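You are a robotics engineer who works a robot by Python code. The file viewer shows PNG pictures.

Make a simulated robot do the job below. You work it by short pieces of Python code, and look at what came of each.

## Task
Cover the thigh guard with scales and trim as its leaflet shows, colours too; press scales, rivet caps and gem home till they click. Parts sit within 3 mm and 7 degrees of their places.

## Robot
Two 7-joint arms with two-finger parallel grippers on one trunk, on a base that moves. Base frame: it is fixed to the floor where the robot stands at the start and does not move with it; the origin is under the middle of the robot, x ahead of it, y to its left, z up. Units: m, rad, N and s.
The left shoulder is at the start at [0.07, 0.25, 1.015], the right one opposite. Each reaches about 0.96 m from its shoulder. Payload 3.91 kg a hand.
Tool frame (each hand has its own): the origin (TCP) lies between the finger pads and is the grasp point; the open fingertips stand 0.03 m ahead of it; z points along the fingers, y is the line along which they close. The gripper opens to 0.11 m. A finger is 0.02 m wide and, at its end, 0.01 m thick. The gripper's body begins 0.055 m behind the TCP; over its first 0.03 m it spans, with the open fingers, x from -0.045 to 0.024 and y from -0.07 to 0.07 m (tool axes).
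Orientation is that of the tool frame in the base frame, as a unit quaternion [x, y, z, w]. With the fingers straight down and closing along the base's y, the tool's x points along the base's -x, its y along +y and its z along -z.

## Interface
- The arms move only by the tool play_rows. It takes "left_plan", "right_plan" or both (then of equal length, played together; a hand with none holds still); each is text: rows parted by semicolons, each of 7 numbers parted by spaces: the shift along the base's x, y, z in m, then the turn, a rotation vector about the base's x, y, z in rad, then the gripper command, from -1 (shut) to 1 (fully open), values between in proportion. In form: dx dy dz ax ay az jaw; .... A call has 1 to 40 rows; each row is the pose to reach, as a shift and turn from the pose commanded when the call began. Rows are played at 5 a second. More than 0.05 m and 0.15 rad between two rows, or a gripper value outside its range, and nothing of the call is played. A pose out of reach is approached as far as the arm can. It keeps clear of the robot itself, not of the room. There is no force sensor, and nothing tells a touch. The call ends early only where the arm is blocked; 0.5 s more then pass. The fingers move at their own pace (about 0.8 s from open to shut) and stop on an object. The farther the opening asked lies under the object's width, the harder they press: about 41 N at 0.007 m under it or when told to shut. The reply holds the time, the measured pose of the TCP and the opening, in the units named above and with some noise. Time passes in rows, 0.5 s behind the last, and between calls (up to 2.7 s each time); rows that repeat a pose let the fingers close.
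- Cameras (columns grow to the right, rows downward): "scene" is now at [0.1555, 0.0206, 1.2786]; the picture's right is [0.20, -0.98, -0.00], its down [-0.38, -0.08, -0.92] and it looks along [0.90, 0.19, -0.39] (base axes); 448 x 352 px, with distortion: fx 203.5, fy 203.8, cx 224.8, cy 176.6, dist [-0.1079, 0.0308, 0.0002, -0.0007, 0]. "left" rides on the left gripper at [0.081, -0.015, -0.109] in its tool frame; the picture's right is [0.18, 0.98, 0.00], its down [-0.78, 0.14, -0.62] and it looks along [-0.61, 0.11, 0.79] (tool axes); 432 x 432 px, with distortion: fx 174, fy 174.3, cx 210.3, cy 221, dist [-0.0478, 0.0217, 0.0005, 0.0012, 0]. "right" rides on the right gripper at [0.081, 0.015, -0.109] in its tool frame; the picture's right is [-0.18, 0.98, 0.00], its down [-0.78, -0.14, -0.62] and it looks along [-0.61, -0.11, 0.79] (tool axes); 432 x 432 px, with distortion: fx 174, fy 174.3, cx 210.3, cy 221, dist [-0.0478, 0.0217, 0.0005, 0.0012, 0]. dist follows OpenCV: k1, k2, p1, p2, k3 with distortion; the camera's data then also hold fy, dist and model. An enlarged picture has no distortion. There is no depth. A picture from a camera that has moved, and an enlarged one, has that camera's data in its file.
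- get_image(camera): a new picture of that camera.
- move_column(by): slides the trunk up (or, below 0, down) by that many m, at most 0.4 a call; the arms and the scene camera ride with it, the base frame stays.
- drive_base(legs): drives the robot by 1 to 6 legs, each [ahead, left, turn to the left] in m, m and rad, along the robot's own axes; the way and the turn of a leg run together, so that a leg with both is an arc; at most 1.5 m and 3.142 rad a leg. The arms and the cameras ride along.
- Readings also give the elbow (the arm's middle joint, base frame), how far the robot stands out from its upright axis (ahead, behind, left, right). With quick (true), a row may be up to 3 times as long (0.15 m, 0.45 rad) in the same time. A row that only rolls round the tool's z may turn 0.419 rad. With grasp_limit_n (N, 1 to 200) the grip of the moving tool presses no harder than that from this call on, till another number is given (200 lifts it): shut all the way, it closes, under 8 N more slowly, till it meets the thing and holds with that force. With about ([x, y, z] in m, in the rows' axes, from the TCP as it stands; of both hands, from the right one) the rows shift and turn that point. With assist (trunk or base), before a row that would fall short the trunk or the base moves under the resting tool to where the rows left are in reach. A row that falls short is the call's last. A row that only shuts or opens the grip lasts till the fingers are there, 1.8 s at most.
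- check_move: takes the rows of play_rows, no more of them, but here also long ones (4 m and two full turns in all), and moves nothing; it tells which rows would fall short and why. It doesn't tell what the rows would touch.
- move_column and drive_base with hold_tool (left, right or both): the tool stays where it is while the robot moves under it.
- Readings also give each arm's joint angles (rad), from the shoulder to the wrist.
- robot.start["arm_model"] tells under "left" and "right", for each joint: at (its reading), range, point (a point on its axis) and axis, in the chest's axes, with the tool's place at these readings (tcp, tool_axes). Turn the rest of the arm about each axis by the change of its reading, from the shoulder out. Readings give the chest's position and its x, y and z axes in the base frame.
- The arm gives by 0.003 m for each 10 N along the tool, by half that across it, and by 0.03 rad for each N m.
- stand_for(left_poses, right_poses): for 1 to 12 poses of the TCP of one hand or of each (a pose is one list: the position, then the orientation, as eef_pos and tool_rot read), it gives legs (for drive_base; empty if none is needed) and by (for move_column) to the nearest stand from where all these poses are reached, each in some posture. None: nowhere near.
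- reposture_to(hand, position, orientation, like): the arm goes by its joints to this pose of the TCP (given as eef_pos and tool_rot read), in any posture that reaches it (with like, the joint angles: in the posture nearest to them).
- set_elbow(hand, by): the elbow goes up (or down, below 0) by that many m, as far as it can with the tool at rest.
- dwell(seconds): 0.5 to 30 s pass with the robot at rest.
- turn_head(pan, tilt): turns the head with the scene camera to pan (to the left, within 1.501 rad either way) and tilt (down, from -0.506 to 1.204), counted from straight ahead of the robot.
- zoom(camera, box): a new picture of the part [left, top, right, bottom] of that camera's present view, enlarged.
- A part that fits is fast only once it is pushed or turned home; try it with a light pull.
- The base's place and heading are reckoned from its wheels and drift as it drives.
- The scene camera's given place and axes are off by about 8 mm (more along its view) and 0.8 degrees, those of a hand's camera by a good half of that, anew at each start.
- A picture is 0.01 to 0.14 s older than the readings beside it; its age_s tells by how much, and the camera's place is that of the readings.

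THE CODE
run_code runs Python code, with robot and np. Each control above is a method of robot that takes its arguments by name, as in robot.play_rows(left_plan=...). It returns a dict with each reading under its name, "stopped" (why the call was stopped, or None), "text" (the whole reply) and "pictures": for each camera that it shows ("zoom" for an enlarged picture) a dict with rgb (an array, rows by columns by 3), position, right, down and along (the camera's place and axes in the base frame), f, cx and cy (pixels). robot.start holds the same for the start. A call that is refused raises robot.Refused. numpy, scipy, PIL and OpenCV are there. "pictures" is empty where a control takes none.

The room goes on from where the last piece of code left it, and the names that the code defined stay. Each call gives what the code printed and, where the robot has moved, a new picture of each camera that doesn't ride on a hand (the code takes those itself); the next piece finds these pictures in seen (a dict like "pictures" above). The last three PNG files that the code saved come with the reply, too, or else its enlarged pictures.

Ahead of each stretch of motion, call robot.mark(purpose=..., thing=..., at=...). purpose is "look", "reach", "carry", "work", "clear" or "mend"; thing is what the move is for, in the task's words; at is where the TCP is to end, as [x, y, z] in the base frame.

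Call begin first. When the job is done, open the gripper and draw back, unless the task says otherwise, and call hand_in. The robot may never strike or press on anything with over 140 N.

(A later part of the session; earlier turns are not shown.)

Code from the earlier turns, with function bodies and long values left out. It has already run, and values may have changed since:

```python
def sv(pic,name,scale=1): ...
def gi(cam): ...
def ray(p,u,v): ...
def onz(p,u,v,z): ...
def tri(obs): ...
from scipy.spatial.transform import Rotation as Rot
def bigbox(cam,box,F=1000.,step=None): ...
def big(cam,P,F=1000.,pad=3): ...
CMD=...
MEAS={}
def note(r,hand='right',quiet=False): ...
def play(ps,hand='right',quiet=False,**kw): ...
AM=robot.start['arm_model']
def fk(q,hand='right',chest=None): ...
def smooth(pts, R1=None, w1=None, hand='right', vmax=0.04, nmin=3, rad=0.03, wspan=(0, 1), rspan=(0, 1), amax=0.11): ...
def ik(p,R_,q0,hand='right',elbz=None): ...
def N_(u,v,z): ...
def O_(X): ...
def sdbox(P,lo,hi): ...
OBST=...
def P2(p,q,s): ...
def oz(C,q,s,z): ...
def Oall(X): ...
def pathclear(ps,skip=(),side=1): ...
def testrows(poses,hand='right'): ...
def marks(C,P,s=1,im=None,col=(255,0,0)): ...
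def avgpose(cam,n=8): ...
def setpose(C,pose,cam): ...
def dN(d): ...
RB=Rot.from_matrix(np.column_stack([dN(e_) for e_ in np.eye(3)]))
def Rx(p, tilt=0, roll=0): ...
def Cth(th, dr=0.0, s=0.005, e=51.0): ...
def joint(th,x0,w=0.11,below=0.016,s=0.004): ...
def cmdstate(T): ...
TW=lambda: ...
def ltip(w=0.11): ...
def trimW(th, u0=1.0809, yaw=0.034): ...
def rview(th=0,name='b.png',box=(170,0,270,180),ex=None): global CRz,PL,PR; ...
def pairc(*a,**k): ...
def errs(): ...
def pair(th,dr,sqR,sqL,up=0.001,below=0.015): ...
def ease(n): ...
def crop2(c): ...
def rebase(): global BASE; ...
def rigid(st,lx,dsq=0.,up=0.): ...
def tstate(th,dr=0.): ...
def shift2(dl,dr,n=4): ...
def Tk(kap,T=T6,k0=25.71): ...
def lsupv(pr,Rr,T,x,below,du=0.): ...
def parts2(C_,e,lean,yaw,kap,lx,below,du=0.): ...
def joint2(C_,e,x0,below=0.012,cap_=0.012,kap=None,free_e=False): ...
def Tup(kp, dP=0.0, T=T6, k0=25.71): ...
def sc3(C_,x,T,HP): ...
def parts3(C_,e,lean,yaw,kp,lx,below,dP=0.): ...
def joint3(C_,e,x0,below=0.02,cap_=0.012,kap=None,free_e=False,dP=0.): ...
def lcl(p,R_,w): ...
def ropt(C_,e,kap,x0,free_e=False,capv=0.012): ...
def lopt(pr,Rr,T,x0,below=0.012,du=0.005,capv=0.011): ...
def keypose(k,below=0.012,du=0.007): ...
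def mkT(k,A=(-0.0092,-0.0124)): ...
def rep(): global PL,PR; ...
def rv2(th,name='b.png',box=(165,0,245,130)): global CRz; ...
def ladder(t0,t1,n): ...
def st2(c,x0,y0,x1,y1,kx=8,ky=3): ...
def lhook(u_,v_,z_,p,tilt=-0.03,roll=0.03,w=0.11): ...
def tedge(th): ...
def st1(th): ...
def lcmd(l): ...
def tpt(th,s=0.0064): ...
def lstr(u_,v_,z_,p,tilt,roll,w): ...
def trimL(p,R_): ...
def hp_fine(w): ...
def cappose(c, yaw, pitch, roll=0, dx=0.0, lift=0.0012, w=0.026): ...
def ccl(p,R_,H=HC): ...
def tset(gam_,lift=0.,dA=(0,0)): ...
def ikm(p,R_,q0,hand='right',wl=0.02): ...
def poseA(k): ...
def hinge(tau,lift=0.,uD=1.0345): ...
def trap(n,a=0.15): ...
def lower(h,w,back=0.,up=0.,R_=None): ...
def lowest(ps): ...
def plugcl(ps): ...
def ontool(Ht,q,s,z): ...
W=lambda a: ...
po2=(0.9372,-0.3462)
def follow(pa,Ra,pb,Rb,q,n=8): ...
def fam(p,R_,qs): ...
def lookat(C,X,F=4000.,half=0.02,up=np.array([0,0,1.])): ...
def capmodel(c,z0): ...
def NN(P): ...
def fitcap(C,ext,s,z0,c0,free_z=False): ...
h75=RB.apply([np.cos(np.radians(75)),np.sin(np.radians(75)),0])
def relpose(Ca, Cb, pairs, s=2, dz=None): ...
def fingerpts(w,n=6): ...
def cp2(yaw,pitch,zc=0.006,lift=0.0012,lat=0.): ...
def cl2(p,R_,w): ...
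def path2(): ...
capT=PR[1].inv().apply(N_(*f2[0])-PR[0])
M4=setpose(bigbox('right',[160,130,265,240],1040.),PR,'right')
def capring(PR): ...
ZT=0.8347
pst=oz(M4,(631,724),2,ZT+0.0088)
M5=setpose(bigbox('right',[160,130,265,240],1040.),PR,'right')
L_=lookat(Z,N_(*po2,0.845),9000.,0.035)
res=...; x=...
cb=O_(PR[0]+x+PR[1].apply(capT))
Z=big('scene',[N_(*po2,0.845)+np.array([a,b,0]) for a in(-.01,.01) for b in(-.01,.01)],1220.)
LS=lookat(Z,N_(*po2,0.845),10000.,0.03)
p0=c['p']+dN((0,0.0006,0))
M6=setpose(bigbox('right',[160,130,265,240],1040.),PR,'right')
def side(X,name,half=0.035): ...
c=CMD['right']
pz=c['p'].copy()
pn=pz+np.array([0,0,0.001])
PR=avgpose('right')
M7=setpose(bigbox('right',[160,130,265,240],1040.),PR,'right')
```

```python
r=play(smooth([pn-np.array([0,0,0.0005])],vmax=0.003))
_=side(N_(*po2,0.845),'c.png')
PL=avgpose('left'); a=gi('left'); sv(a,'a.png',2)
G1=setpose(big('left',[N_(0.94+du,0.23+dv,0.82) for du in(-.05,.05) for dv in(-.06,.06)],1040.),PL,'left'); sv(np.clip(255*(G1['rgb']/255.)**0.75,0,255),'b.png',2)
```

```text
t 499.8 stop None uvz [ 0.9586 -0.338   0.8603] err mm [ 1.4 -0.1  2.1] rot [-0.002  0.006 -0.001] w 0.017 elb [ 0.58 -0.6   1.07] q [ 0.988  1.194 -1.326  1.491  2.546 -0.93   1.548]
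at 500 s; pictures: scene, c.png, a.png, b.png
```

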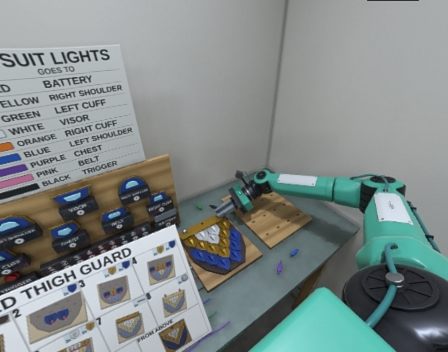

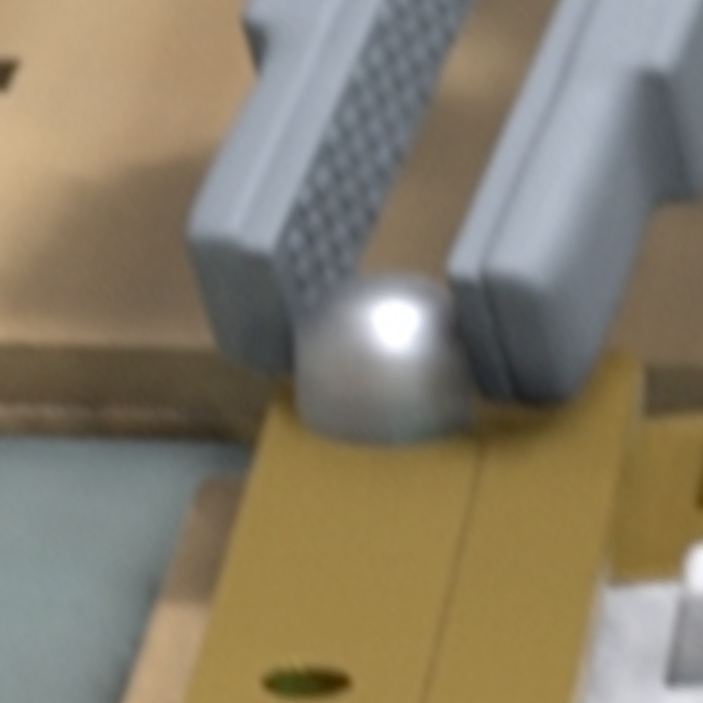

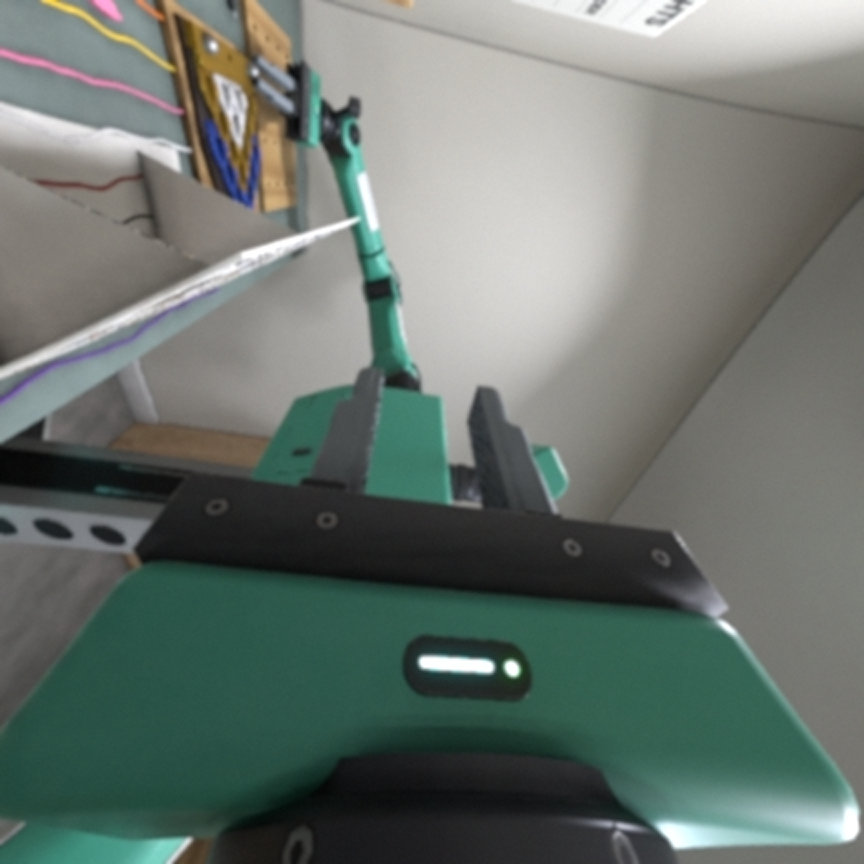

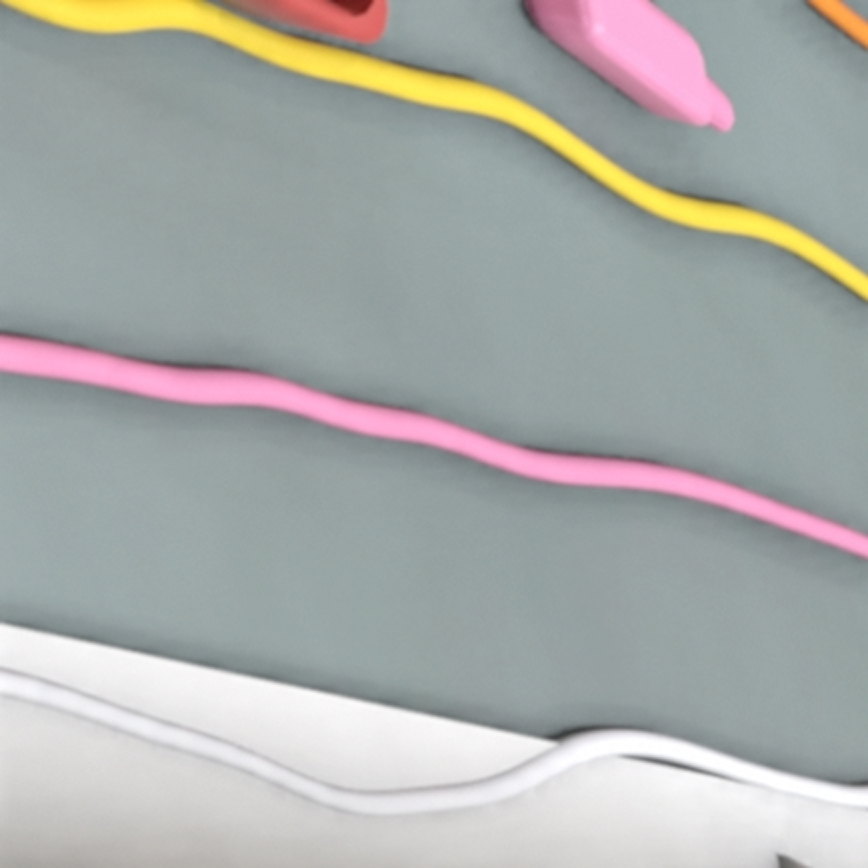

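```python
Xg=N_(0.94,0.23,0.82); cand=[]
def scan(nm,v,depth=0):
    if isinstance(v,dict):
        if 'rgb' in v and 'position' in v and 'f' in v:
            try:
                d=Xg-np.array(v['position']); z=d@np.array(v['along'])
                if z>0:
                    x=v['cx']+v['f']*(d@np.array(v['right']))/z; y=v['cy']+v['f']*(d@np.array(v['down']))/z; H,W_=np.asarray(v['rgb']).shape[:2]
                    if 0<x<W_ and 0<y<H: cand.append((v['f']/np.linalg.norm(d),nm,np.round(O_(np.array(v['position'])),2),v))
            except Exception as e: pass
        elif depth<2:
            for k,w_ in v.items(): scan(nm+'.'+str(k),w_,depth+1)
    elif isinstance(v,list) and depth<1 and len(v)<50:
        for i,w_ in enumerate(v): scan(nm+'[%d]'%i,w_,depth+1)
for k,v in list(globals().items()):
    if k not in('cand',): scan(k,v)
cand.sort(key=lambda x:-x[0])
for c_ in cand[:25]: print(round(c_[0]),c_[1],c_[2],np.asarray(c_[3]['rgb']).shape)
LF=bigbox('scene',[95,225,215,352],1220.); sv(LF,'a.png')
```

```text
1895 LA [1.08 0.32 1.35] (1214, 683, 3)
1603 CRz [ 1.08 -0.18  1.31] (926, 622, 3)
1484 CB4 [ 1.07 -0.29  1.1 ] (691, 962, 3)
1341 CG [ 1.03 -0.45  1.12] (907, 649, 3)
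1339 RGz [ 1.03 -0.45  1.12] (907, 649, 3)
1293 G3 [0.21 0.78 0.99] (402, 597, 3)
1271 LV [1.08 0.32 1.35] (944, 830, 3)
1145 SG [0.49 0.   1.43] (1080, 899, 3)
1061 CK [ 0.98 -0.46  1.13] (1038, 949, 3)
1061 RK [ 0.98 -0.46  1.13] (1038, 949, 3)
1028 CR6 [ 1.07 -0.16  1.23] (881, 781, 3)
1003 CR11 [ 1.08 -0.18  1.23] (881, 781, 3)
1002 CR12 [ 1.08 -0.18  1.23] (881, 781, 3)
979 CRn [ 1.06 -0.2   1.24] (881, 781, 3)
979 CR4 [ 1.06 -0.2   1.24] (881, 781, 3)
972 CR7 [ 1.07 -0.17  1.27] (881, 781, 3)
962 CR9 [ 1.07 -0.15  1.3 ] (881, 781, 3)
961 CR5 [ 1.07 -0.18  1.28] (881, 781, 3)
955 CR3 [ 1.06 -0.15  1.31] (881, 781, 3)
954 CR10 [ 1.07 -0.17  1.29] (881, 781, 3)
913 Rg_ [ 0.98 -0.38  1.07] (598, 565, 3)
872 CR2 [ 1.   -0.38  1.13] (881, 781, 3)
862 Ce [ 0.98 -0.41  1.09] (598, 565, 3)
862 Re [ 0.98 -0.41  1.09] (598, 565, 3)
847 CB1 [ 1.07 -0.32  1.  ] (737, 945, 3)
at 500 s; pictures: a.png
```

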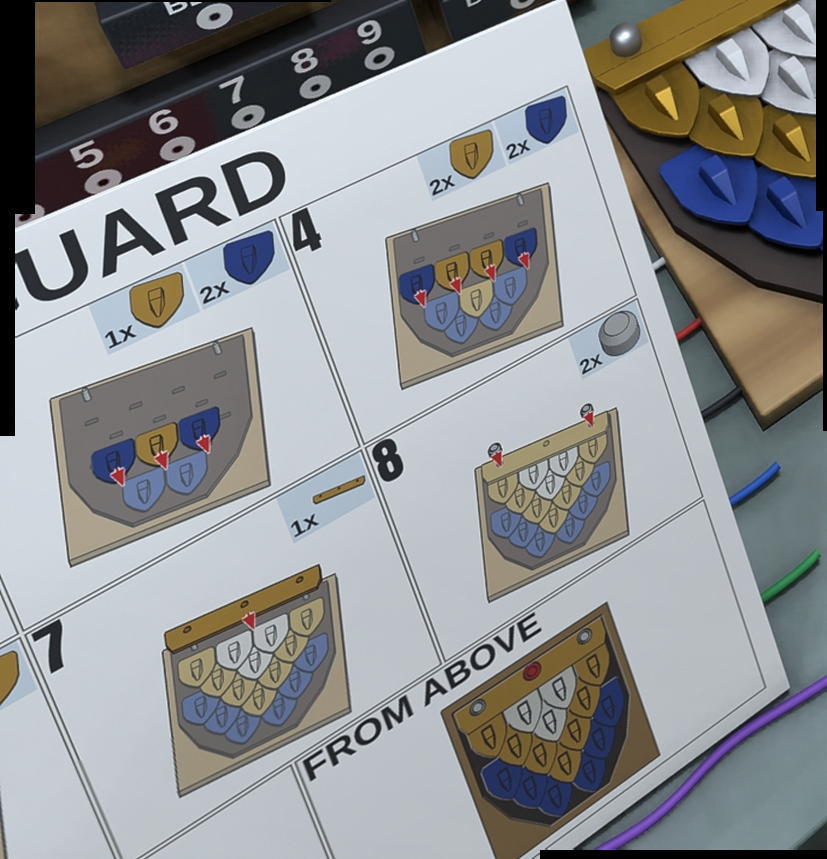

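```python
D_={c_[1]:c_[3] for c_ in cand}
sv(marks(D_['SG'],Xg),'a.png'); sv(marks(D_['G3'],Xg,2),'b.png')
print([ (round(c_[0]),c_[1],c_[2]) for c_ in cand if c_[2][0]<1.0][:30])
```

```text
[(1293, 'G3', array([0.21, 0.78, 0.99])), (1145, 'SG', array([0.49, 0.  , 1.43])), (1061, 'CK', array([ 0.98, -0.46,  1.13])), (1061, 'RK', array([ 0.98, -0.46,  1.13])), (913, 'Rg_', array([ 0.98, -0.38,  1.07])), (862, 'Ce', array([ 0.98, -0.41,  1.09])), (862, 'Re', array([ 0.98, -0.41,  1.09])), (806, 'CR1', array([ 0.99, -0.43,  1.16])), (583, 'z1', array([ 0.14, -0.03,  1.28])), (576, 'A4', array([0.21, 0.78, 1.39])), (566, 'z3', array([ 0.14, -0.03,  1.28])), (314, 'L', array([0.77, 0.07, 1.32])), (306, 'Cl', array([0.55, 0.38, 1.21])), (259, 'Sb', array([ 0.47, -0.06,  1.38])), (259, 'Sbc', array([ 0.48, -0.06,  1.38])), (253, 'seen.scene', array([ 0.47, -0.06,  1.4 ])), (253, 's', array([ 0.47, -0.05,  1.4 ])), (247, 'S2c', array([0.38, 0.09, 1.41])), (231, 'Cc_', array([ 0.98, -0.46,  1.13])), (231, 'Cr', array([ 0.98, -0.46,  1.13])), (219, 'S3', array([0.21, 0.78, 0.99])), (213, 'S1', array([0.12, 0.05, 1.27])), (213, 'S0', array([ 0.14, -0.03,  1.28])), (203, 'R', array([ 0.65, -0.33,  1.41])), (203, 'CR', array([ 0.66, -0.33,  1.41])), (203, 'Rw0', array([ 0.66, -0.33,  1.41])), (189, 'S4', array([0.21, 0.78, 1.39]))]
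at 500 s; pictures: a.png, b.png
```

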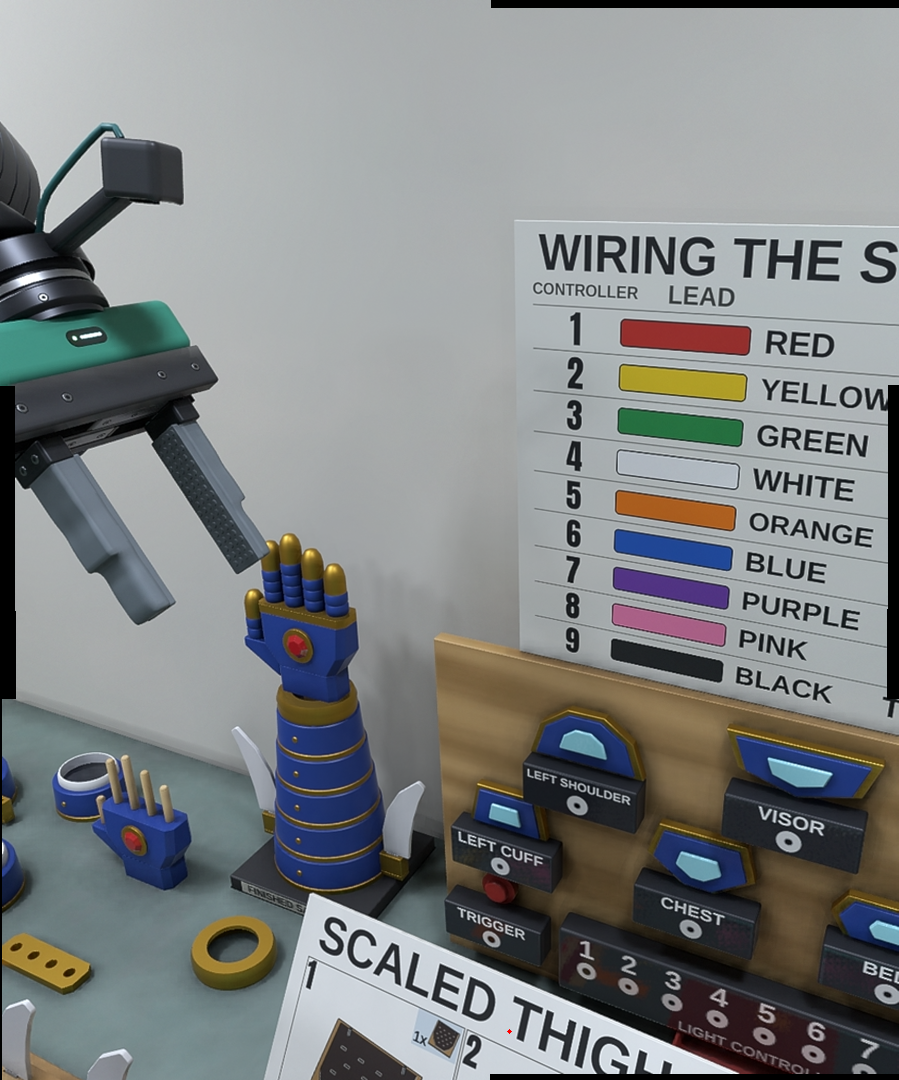

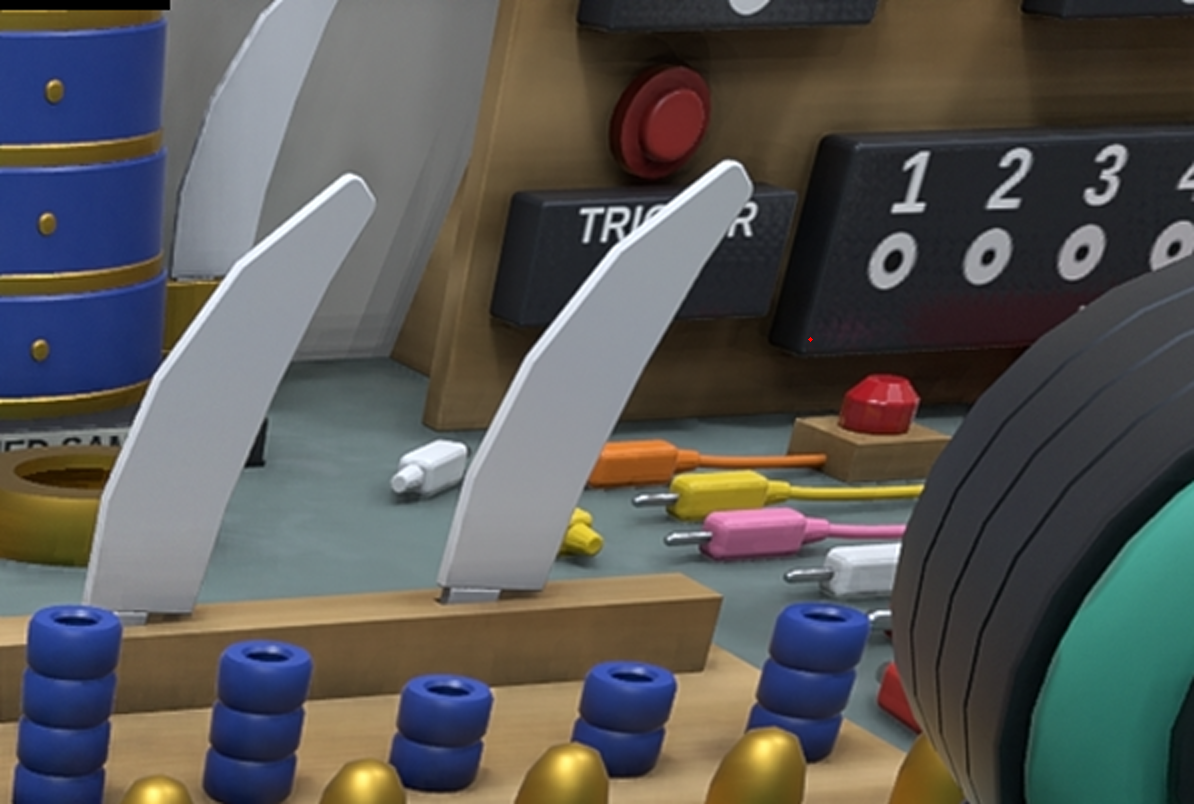

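```python
for nm,fn in(('L','a.png'),('Cl','b.png'),('A4','c.png')):
    C=D_[nm]; s_=2 if np.asarray(C['rgb']).shape[0]<500 else 1
    sv(marks(C,Xg,s_),fn); print(nm,np.asarray(C['rgb']).shape)
```

```text
L (432, 432, 3)
Cl (432, 432, 3)
A4 (679, 1506, 3)
at 500 s; pictures: a.png, b.png, c.png
```

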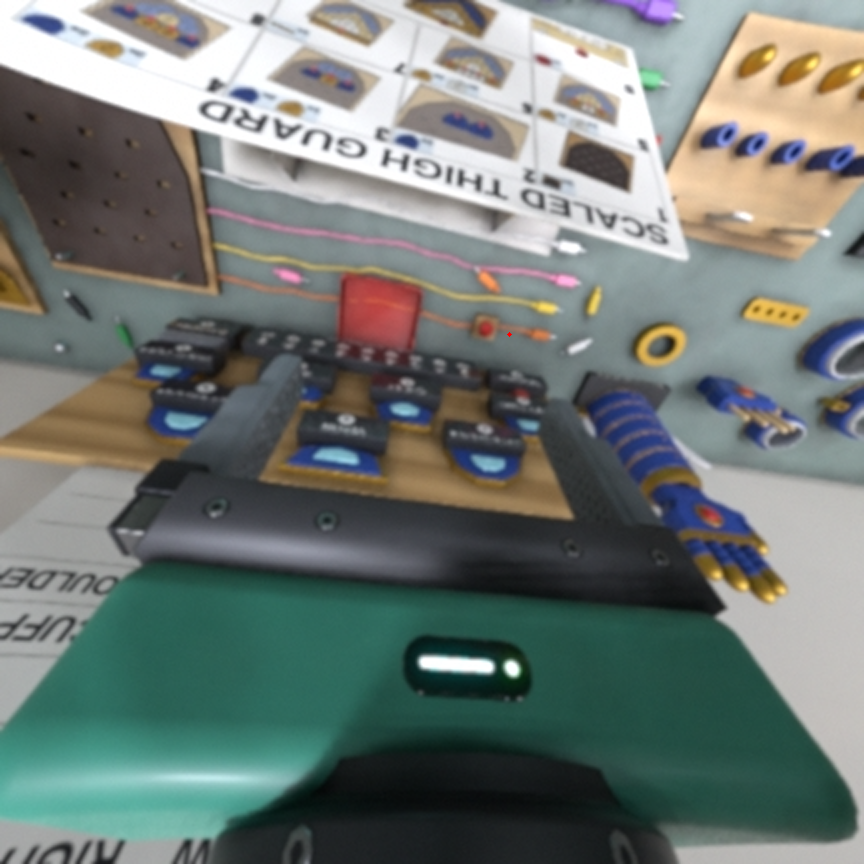

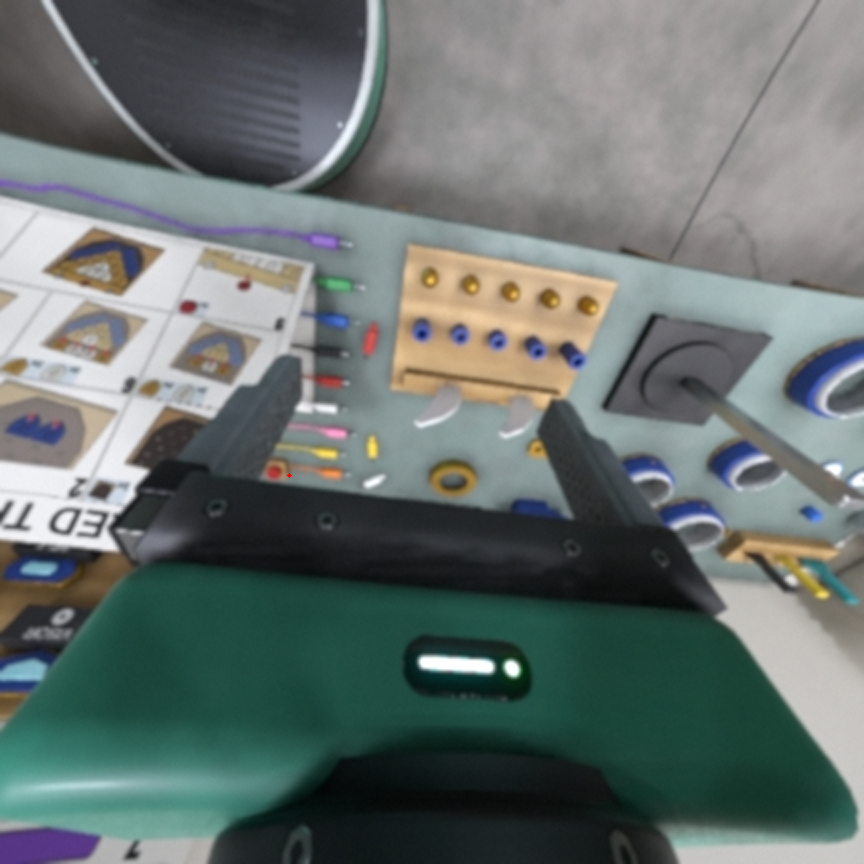

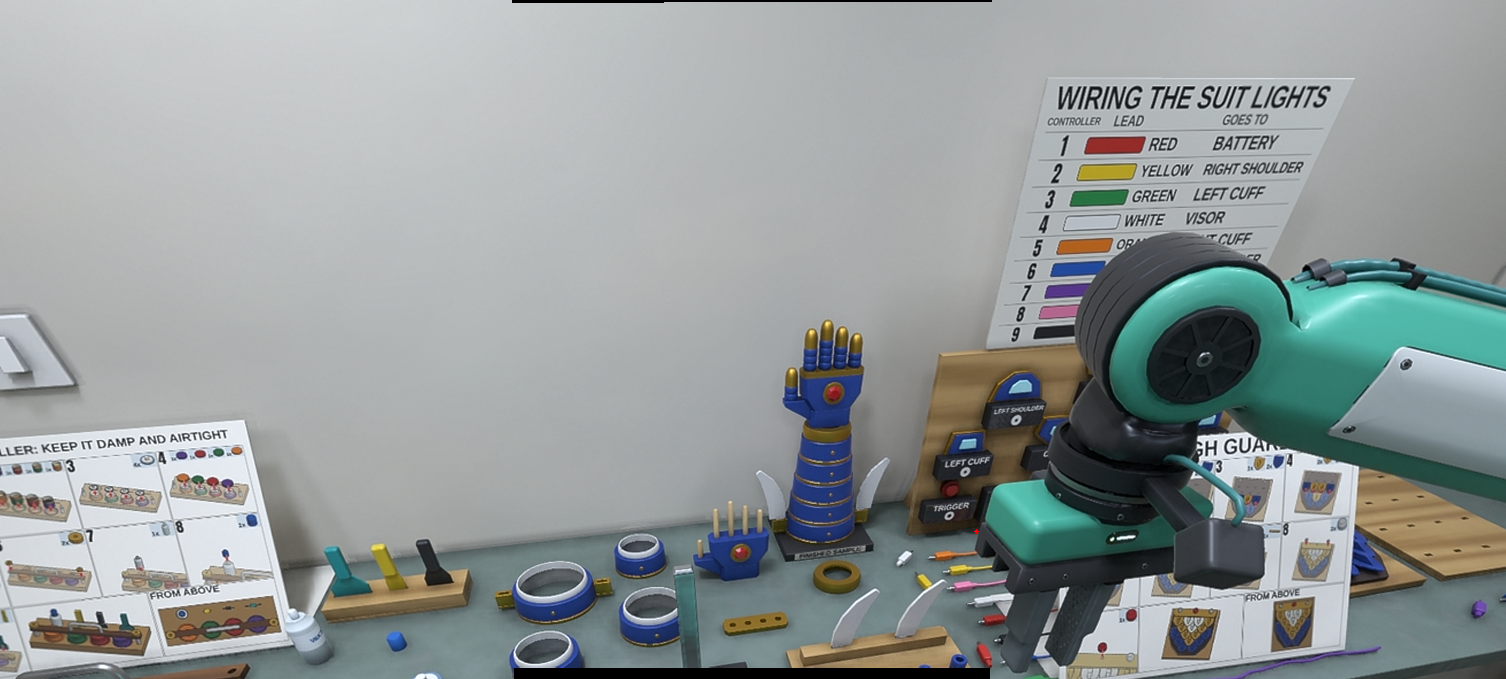

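```python
C=D_['L']; print('gem from L',O_(onz(*P2(C,(485,328),2),0.825)),'post1',O_(onz(*P2(C,(180,277),2),0.83)),'post2',O_(onz(*P2(C,(62,257),2),0.83)))
def armclear(q,hand,dz=0):
    t_,A_,pts=fk(q,hand); P=Oall(pts)+np.array([0,0,dz])
    seg=lambda a,b:np.array([a+(b-a)*t for t in np.linspace(0,1,30)])
    fa=seg(P[3],P[5]); ua=seg(P[1],P[3])
    return round(float(sdbox(fa,*OBST['leaflet']).min()),3),round(float(sdbox(ua,*OBST['leaflet']).min()),3),np.round(P[3],2)
def Rdown(camdir,lean=0):
    # fingers down, camera toward heading camdir (deg); lean>0 tips the fingers toward +u
    x=np.array([np.cos(np.radians(camdir)),np.sin(np.radians(camdir)),0]); z=np.array([0,0,-1.])
    return RB*Rot.from_rotvec([0,-np.radians(lean),0])*Rot.from_matrix(np.column_stack([x,np.cross(z,x),z]))
pgem=N_(0.937,0.20,0.845); phole=N_(0.936,-0.276,0.868)
for hand in('left','right'):
    for cd in(180,135,225,90,270):
        out=[]
        for p in(pgem,phole):
            best=None
            for q7 in(-2,0,2):
                qs=MEAS[hand]['q'].copy(); 
                qs=np.array([1.7,0.83,-2.0,1.7,1.6,-1.2,q7]) if hand=='right' else np.array([1.7,0.83,2.0,1.7,-1.6,-1.2,q7])
                q,e=ikm(p,Rdown(cd),qs,hand)
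                if e<0.003 and (best is None): best=q
            out.append((np.round(best,2),armclear(best,hand)) if best is not None else None)
        print(hand,cd,*out,sep='\n    ')
print(AM['left']['range'],MEAS['left']['q'])
```

```text
gem from L [0.9351 0.1905 0.825 ] post1 [ 0.9194 -0.2317  0.83  ] post2 [ 0.9152 -0.3767  0.83  ]
left
    180
    None
    None
left
    135
    None
    None
left
    225
    None
    None
left
    90
    None
    None
left
    270
    None
    None
right
    180
    (array([ 1.38, -0.25, -1.64,  0.91,  1.44, -1.44,  1.17]), (0.023, 0.031, array([ 0.78, -0.13,  1.09])))
    (array([ 1.48,  0.85, -1.71,  1.68,  1.49, -1.37,  0.85]), (0.192, 0.332, array([ 0.68, -0.53,  1.13])))
right
    135
    (array([ 1.38, -0.25, -1.64,  0.91,  1.43, -1.44,  1.96]), (0.023, 0.031, array([ 0.78, -0.13,  1.09])))
    (array([ 1.57,  0.84, -1.84,  1.68, -1.6 ,  1.3 , -1.5 ]), (0.192, 0.332, array([ 0.69, -0.53,  1.16])))
right
    225
    (array([ 1.38, -0.25, -1.64,  0.91,  1.44, -1.44,  0.39]), (0.023, 0.031, array([ 0.78, -0.13,  1.09])))
    (array([ 1.48,  0.85, -1.71,  1.68,  1.49, -1.37,  0.06]), (0.192, 0.332, array([ 0.68, -0.53,  1.13])))
right
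    90
    (array([ 1.33, -0.25, -1.56,  0.91,  1.35, -1.48,  2.74]), (0.01, 0.016, array([ 0.77, -0.13,  1.07])))
    (array([ 1.46,  0.85, -1.68,  1.68,  1.48, -1.39,  2.42]), (0.192, 0.332, array([ 0.68, -0.54,  1.13])))
right
    270
    (array([ 1.38, -0.25, -1.64,  0.91,  1.44, -1.44, -0.4 ]), (0.023, 0.031, array([ 0.78, -0.13,  1.09])))
    (array([ 1.48,  0.85, -1.71,  1.68,  1.49, -1.37, -0.72]), (0.192, 0.332, array([ 0.68, -0.53,  1.13])))
[[-1.15192, 2.96706], [-0.40143, 2.56563], [-2.56563, 2.56563], [0.03491, 2.51327], [-2.86234, 2.86234], [-2.00713, 2.00713], [-3.00197, 3.00197]] [ 0.265  0.89   0.374  1.902  2.513 -1.545 -2.391]
at 500 s; pictures: none, as the robot has not moved
```

```python
pgem=N_(0.94,0.215,0.845)
for cd in(180,135,225,270):
    print('left',cd)
    for p in(pgem,phole):
        seen_=[]
        for qs in([1.7,0.83,-2.0,1.7,1.6,-1.2,0],[1.7,0.83,-2.0,1.7,-1.6,1.2,0],[1.7,0.83,-2.0,1.7,1.6,-1.2,-2],[1.7,0.83,-2.0,1.7,-1.6,1.2,-2],[1.7,0.83,-2.0,1.7,-1.6,1.2,2],[1.7,0.83,-2.0,1.7,1.6,-1.2,2]):
            q,e=ikm(p,Rdown(cd),np.array(qs,float),'left')
            if e<0.003 and not any(np.abs(q-s_).max()<0.5 for s_ in seen_): seen_.append(q); print('    ',np.round(O_(p),2),np.round(q,2),armclear(q,'left'))
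```

```text
left 180
     [0.94 0.21 0.84] [ 1.44  0.7  -1.71  1.64  1.46 -1.35  0.95] (0.057, 0.186, array([0.71, 0.5 , 1.12]))
     [0.94 0.21 0.84] [ 1.47  0.7  -1.75  1.64 -1.67  1.33 -2.19] (0.059, 0.187, array([0.71, 0.49, 1.12]))
left 135
     [0.94 0.21 0.84] [ 1.44  0.7  -1.72  1.64  1.46 -1.35  0.16] (0.057, 0.186, array([0.71, 0.5 , 1.12]))
     [0.94 0.21 0.84] [ 1.52  0.69 -1.83  1.64 -1.63  1.28 -2.97] (0.061, 0.19, array([0.72, 0.49, 1.14]))
left 225
     [0.94 0.21 0.84] [ 1.44  0.7  -1.71  1.64  1.45 -1.36  1.73] (0.057, 0.186, array([0.71, 0.5 , 1.12]))
     [0.94 0.21 0.84] [ 1.46  0.7  -1.74  1.64 -1.67  1.34 -1.41] (0.058, 0.187, array([0.71, 0.5 , 1.12]))
left 270
     [0.94 0.21 0.84] [ 1.39  0.71 -1.64  1.64  1.42 -1.39  2.51] (0.055, 0.184, array([0.71, 0.5 , 1.1 ]))
     [0.94 0.21 0.84] [ 1.46  0.7  -1.74  1.64 -1.67  1.34 -0.62] (0.058, 0.187, array([0.71, 0.5 , 1.12]))
at 500 s; pictures: none, as the robot has not moved
```

```python
def Rlean(camdir,lu=0,lv=0): return RB*Rot.from_rotvec([np.radians(lv),0,0])*RB.inv()*Rdown(camdir,lu)
print(Oall((Rlean(180,0,20).apply([0,0,1])+N_(0,0,0))))
def test(p,R_,dv,dz):
    sh=dN((0,dv,dz)); out=[]
    for ez in(1.05,1.1,1.15,1.2,1.25):
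        q,e=ik(p-sh,R_,np.array([1.4,0,-1.7,1.0,1.45,-1.4,1.1]),elbz=ez)
        t_,A_,pts=fk(q); P=Oall(pts+sh)
        if e<0.003 and abs(pts[3][2]-ez)<0.02:
            seg=lambda a,b:np.array([a+(b-a)*t for t in np.linspace(0,1,30)])
            out.append((np.round(P[3],2).tolist(),round(float(sdbox(np.vstack([seg(P[3],P[5]),seg(P[1],P[3])]),*OBST['leaflet']).min()),3),'q2 %.2f q4 %.2f'%(q[1],q[3])))
    return out
for dv,dz,lv in((0,0.1,0),(0,0.15,0),(0,0.15,20),(0,0.2,20),(0.2,0,0),(0.2,0.1,0),(0.3,0,0),(0.3,0.08,0)):
    print(dv,dz,lv)
    for o in test(pgem,Rlean(180,0,lv),dv,dz): print('     ',o)
```

```text
[[-0.      0.342  -0.9397]]
0 0.1 0
      ([0.75, -0.08, 1.15], 0.055, 'q2 -0.38 q4 0.62')
0 0.15 0
0 0.15 20
      ([0.77, -0.13, 1.2], 0.078, 'q2 -0.27 q4 0.77')
      ([0.76, -0.08, 1.25], 0.09, 'q2 -0.40 q4 0.77')
0 0.2 20
0.2 0 0
      ([0.78, -0.12, 1.05], -0.006, 'q2 0.23 q4 1.41')
      ([0.79, -0.12, 1.1], 0.038, 'q2 0.23 q4 1.41')
      ([0.8, -0.11, 1.15], 0.073, 'q2 0.20 q4 1.41')
      ([0.8, -0.09, 1.2], 0.093, 'q2 0.14 q4 1.41')
      ([0.79, -0.05, 1.25], 0.104, 'q2 0.04 q4 1.41')
0.2 0.1 0
      ([0.78, -0.1, 1.15], 0.067, 'q2 0.18 q4 1.29')
      ([0.8, -0.08, 1.2], 0.092, 'q2 0.14 q4 1.29')
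      ([0.8, -0.05, 1.25], 0.107, 'q2 0.05 q4 1.29')
      ([0.8, -0.0, 1.3], 0.114, 'q2 -0.09 q4 1.29')
0.3 0 0
      ([0.75, -0.11, 1.05], -0.008, 'q2 0.45 q4 1.56')
      ([0.77, -0.11, 1.1], 0.03, 'q2 0.45 q4 1.56')
      ([0.77, -0.1, 1.15], 0.064, 'q2 0.43 q4 1.56')
      ([0.78, -0.08, 1.2], 0.087, 'q2 0.37 q4 1.56')
      ([0.78, -0.04, 1.25], 0.101, 'q2 0.27 q4 1.56')
0.3 0.08 0
      ([0.76, -0.09, 1.13], 0.047, 'q2 0.42 q4 1.47')
      ([0.77, -0.08, 1.18], 0.077, 'q2 0.39 q4 1.47')
      ([0.79, -0.06, 1.23], 0.098, 'q2 0.33 q4 1.47')
      ([0.79, -0.02, 1.28], 0.11, 'q2 0.22 q4 1.47')
      ([0.79, 0.02, 1.32], 0.115, 'q2 0.10 q4 1.47')
at 500 s; pictures: none, as the robot has not moved
```

```python
c=CMD['right']; RG_=Rdown(180,5); rv=(RG_*c['R'].inv()).as_rotvec(); print(np.linalg.norm(rv))
Rm=Rot.from_rotvec(rv*0.33)*c['R']; up1=N_(0.915,-0.365,0.935)
robot.mark(purpose='clear',thing='rivet cap',at=list(up1))
r=play([(c['p']+np.array([0,0,0.001]),c['R'],0.027)],quiet=True,grasp_limit_n=30); print(r['right_grip_width'])
ps=smooth([CMD['right']['p']+np.array([0,0,0.025])-h75*0.004,up1],Rm,0.04,vmax=0.03,rspan=(0.2,1),wspan=(0.5,1),amax=0.14,rad=0.015)
print(len(ps),pathclear(ps),testrows(ps))
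r=play(ps)
a=gi('right'); sv(a,'a.png',2); PRa=avgpose('right'); Ra_=setpose(a,PRa,'right')
E1=setpose(big('right',[N_(0.936+du,-0.276+dv,0.835) for du in(-.03,.03) for dv in(-.11,.11)],1040.),PRa,'right'); sv(E1,'b.png')
```

```text
2.0699433375528296
0.0268
10 (('finger/table', 0.04002472624577191), 0) every row is in reach
t 503.1 stop None uvz [ 0.9421 -0.334   0.9362] err mm [-0.8  0.6  1.2] rot [-0.004  0.003 -0.002] w 0.04 elb [ 0.61 -0.59  1.11] q [ 1.227  1.175 -1.328  1.562  2.171 -1.283  1.4  ]
at 503 s; pictures: scene, a.png, b.png
```

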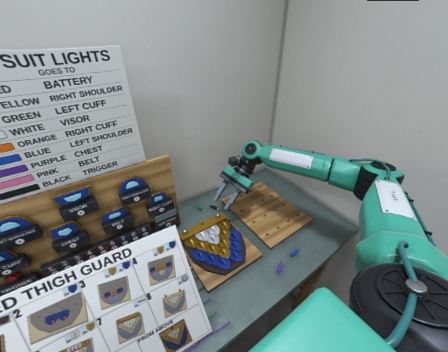

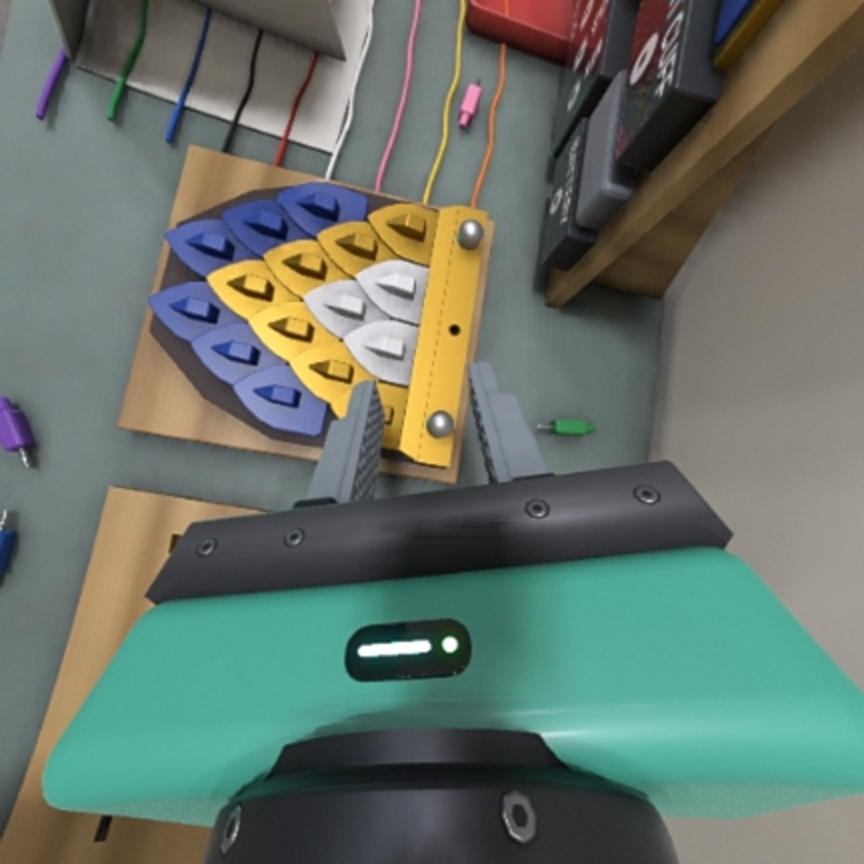

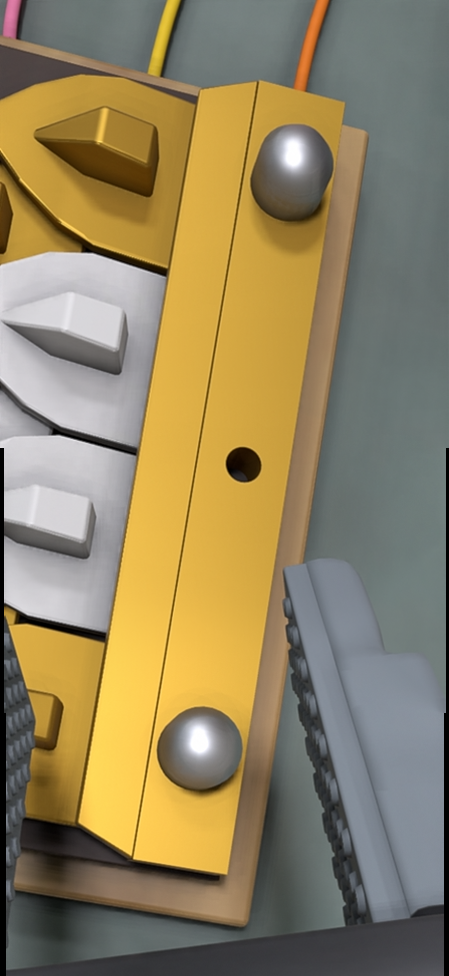

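```python
HOLE=oz(E1,(243,465),1,0.8343); print('hole',HOLE,'corners',oz(E1,(344,101),1,0.8343),oz(E1,(224,873),1,0.8343))
X_,e=tri([P2(D_['A4'],(685,572),1),P2(D_['Cl'],(842,497),2)]); print('pole top',O_(X_),e)
t_,A_,pts=fk(MEAS['left']['q'],'left'); print(np.round(Oall(pts),2), MEAS['r']['robot x, y, heading'], np.degrees(RB.as_rotvec()), np.degrees(np.arctan2(*dN((1,0,0))[[1,0]])))
```

```text
hole [ 0.937  -0.2762  0.8343] corners [ 0.9463 -0.1798  0.8343] [ 0.9487 -0.3718  0.8343]
pole top [0.6994 0.733  1.0186] [0.004344062476584411, 0.004344062476584341]
[[0.4  0.17 1.16]
 [0.4  0.25 1.16]
 [0.42 0.34 1.09]
 [0.48 0.56 0.93]
 [0.58 0.58 1.  ]
 [0.76 0.57 1.17]
 [0.76 0.51 1.17]] [0.3295, 0.1048, 0.347] [ 0.      0.     19.4829] 19.482854662626583
at 503 s; pictures: none, as the robot has not moved
```

```python
robot.mark(purpose='reach',thing='gem',at=list(N_(0.94,0.215,0.845)))
z0=MEAS['r']['chest position'][2]
r=robot.move_column(by=0.12); note(r,quiet=True); print(r['stopped'],r['chest position'])
for h in CMD: CMD[h]['p']=CMD[h]['p']+np.array([0,0,0.12]); print(h,np.round((CMD[h]['p']-MEAS[h]['p'])*1e3,1))
b0=np.array(r['robot x, y, heading'])
r=robot.drive_base(legs=[[0.0,0.2,0.0]]); note(r,quiet=True); b1=np.array(r['robot x, y, heading']); print(r['stopped'],b0,b1)
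for h in CMD:
    Rz=Rot.from_rotvec([0,0,b1[2]-b0[2]]); CMD[h]['R']=Rz*CMD[h]['R']; CMD[h]['p']=Rz.apply(CMD[h]['p']-np.r_[b0[:2],0])+np.r_[b1[:2],0]
    print(h,np.round((CMD[h]['p']-MEAS[h]['p'])*1e3,1),np.round((CMD[h]['R']*MEAS[h]['R'].inv()).as_rotvec(),3),O_(MEAS[h]['p']))
PR=avgpose('right'); a=gi('right'); sv(a,'a.png',2); Rb_=setpose(a,PR,'right')
G2=setpose(big('right',[N_(0.94+du,0.215+dv,0.82) for du in(-.05,.05) for dv in(-.06,.06)],1040.),PR,'right'); sv(np.clip(255*(G2['rgb']/255.)**0.75,0,255),'b.png',2)
```

```text
None [0.3329, 0.1092, 1.2778]
right [-0.5 -2.1  0.6]
left [-2.6 -0.7  0.4]
None [0.3295 0.1048 0.347 ] [0.2661 0.2969 0.343 ]
right [1.5 1.3 0.3] [ 0.007 -0.001 -0.002] [ 0.9159 -0.1658  1.0547]
left [1.8 3.6 1.8] [-0.004  0.005 -0.002] [0.763  0.5778 1.2882]
at 507 s; pictures: scene, a.png, b.png
```

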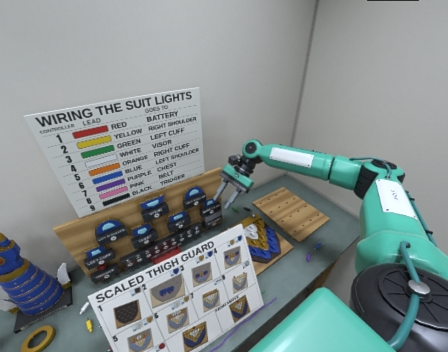

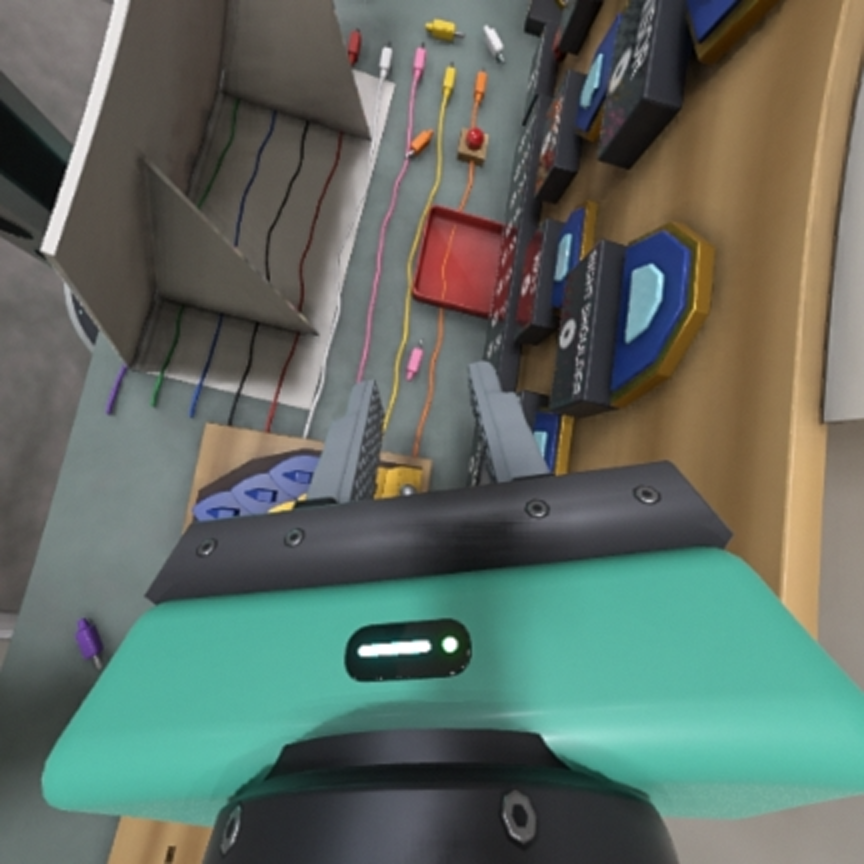

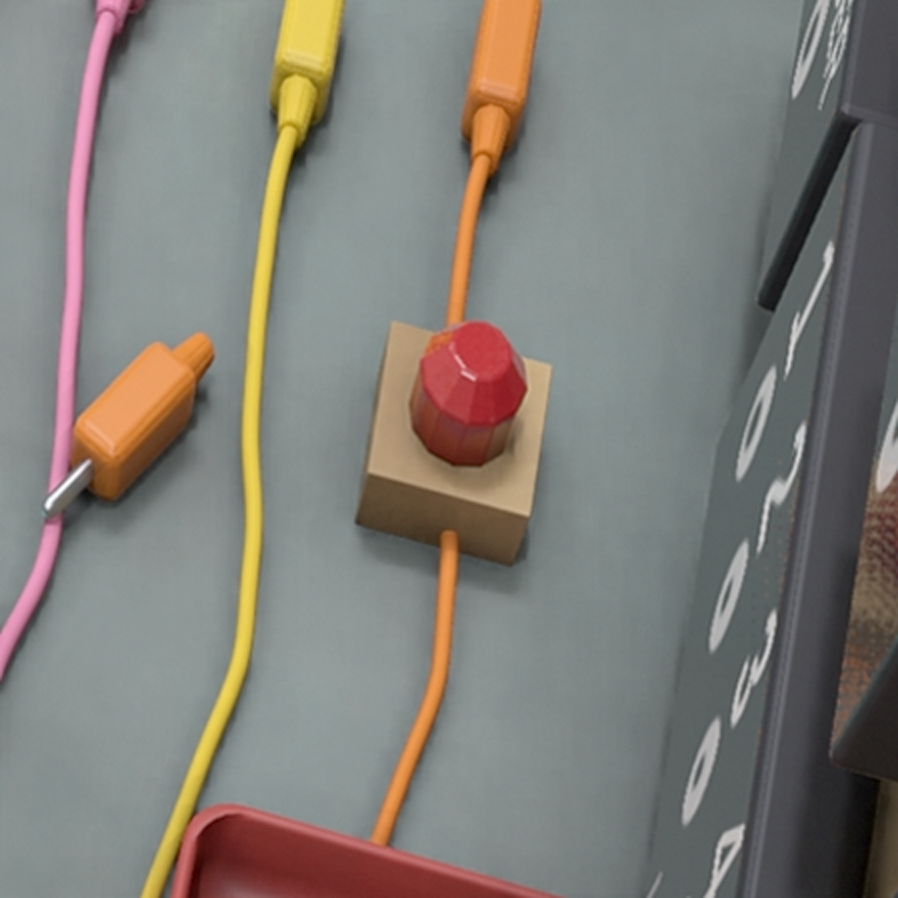

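```python
for nm,qa,qb,z in(('board corner',(194,146),(206,424),0.812),('pink plug',(467,120),(412,372),0.803),('strut foot',(345,60),(317,333),0.801),('leaflet foot',(332,152),(308,407),0.80)):
    print(nm,oz(Ra_,qa,2,z),oz(Rb_,qb,2,z))
print('left strut foot',oz(Rb_,(370,138),2,0.801),'right strut root',oz(Rb_,(158,297),2,0.801),'left root',oz(Rb_,(222,90),2,0.801))
def onv(C,q,s,v):
    o,d=ray(*P2(C,q,s)); a,b=O_(o),O_(o+d); return a+(b-a)*(v-a[1])/(b[1]-a[1])
vf=oz(Rb_,(317,333),2,0.801)[1]; print('apex',onv(Rb_,(142,157),2,vf)); vl=oz(Rb_,(308,407),2,0.80)[1]; print('leaflet top',onv(Rb_,(47,255),2,vl))
b0_,b1_=oz(G2,(357,521),2,0.798),oz(G2,(513,563),2,0.798); print('block foot',b0_,b1_)
t0=onv(G2,(364,471),2,b0_[1]); t1_=onv(G2,(530,516),2,b1_[1]); print('top',t0,t1_); zb=(t0[2]+t1_[2])/2
cs=np.array([oz(G2,q,2,zb) for q in((364,471),(530,516),(552,365),(392,322))]); print(cs,cs.mean(0))
LG=lookat(G2,N_(*cs.mean(0))+np.array([0,0,.006]),9000.,0.026); sv(np.clip(255*(LG['rgb']/255.)**0.7,0,255),'a.png'); print(LG['rgb'].shape,'elev',np.degrees(np.arcsin(-LG['along'][2])),'mm/px',np.linalg.norm(N_(*cs.mean(0))-LG['position'])/9)
print('modules',oz(G2,(760,300),2,0.82),oz(G2,(650,890),2,0.82))
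```

```text
board corner [ 0.7219 -0.1696  0.812 ] [ 0.7186 -0.171   0.812 ]
pink plug [ 0.921  -0.0727  0.803 ] [ 0.9191 -0.0708  0.803 ]
strut foot [ 0.8105 -0.0497  0.801 ] [ 0.8066 -0.0484  0.801 ]
leaflet foot [ 0.8162 -0.1334  0.8   ] [ 0.8138 -0.1321  0.8   ]
left strut foot [0.8172 0.205  0.801 ] right strut root [ 0.6337 -0.0451  0.801 ] left root [0.6433 0.2119 0.801 ]
apex [ 0.7504 -0.0484  1.0072]
leaflet top [ 0.7727 -0.1321  1.0593]
block foot [0.9263 0.2114 0.798 ] [0.9597 0.212  0.798 ]
top [0.9251 0.2114 0.8088] [0.9598 0.212  0.8089]
[[0.9251 0.2114 0.8088]
 [0.9598 0.2121 0.8088]
 [0.959  0.2459 0.8088]
 [0.9253 0.2449 0.8088]] [0.9423 0.2286 0.8088]
(837, 837, 3) elev 41.94453246283061 mm/px 0.06255643083656315
modules [0.9966 0.2605 0.82  ] [0.9938 0.1306 0.82  ]
at 507 s; pictures: a.png
```

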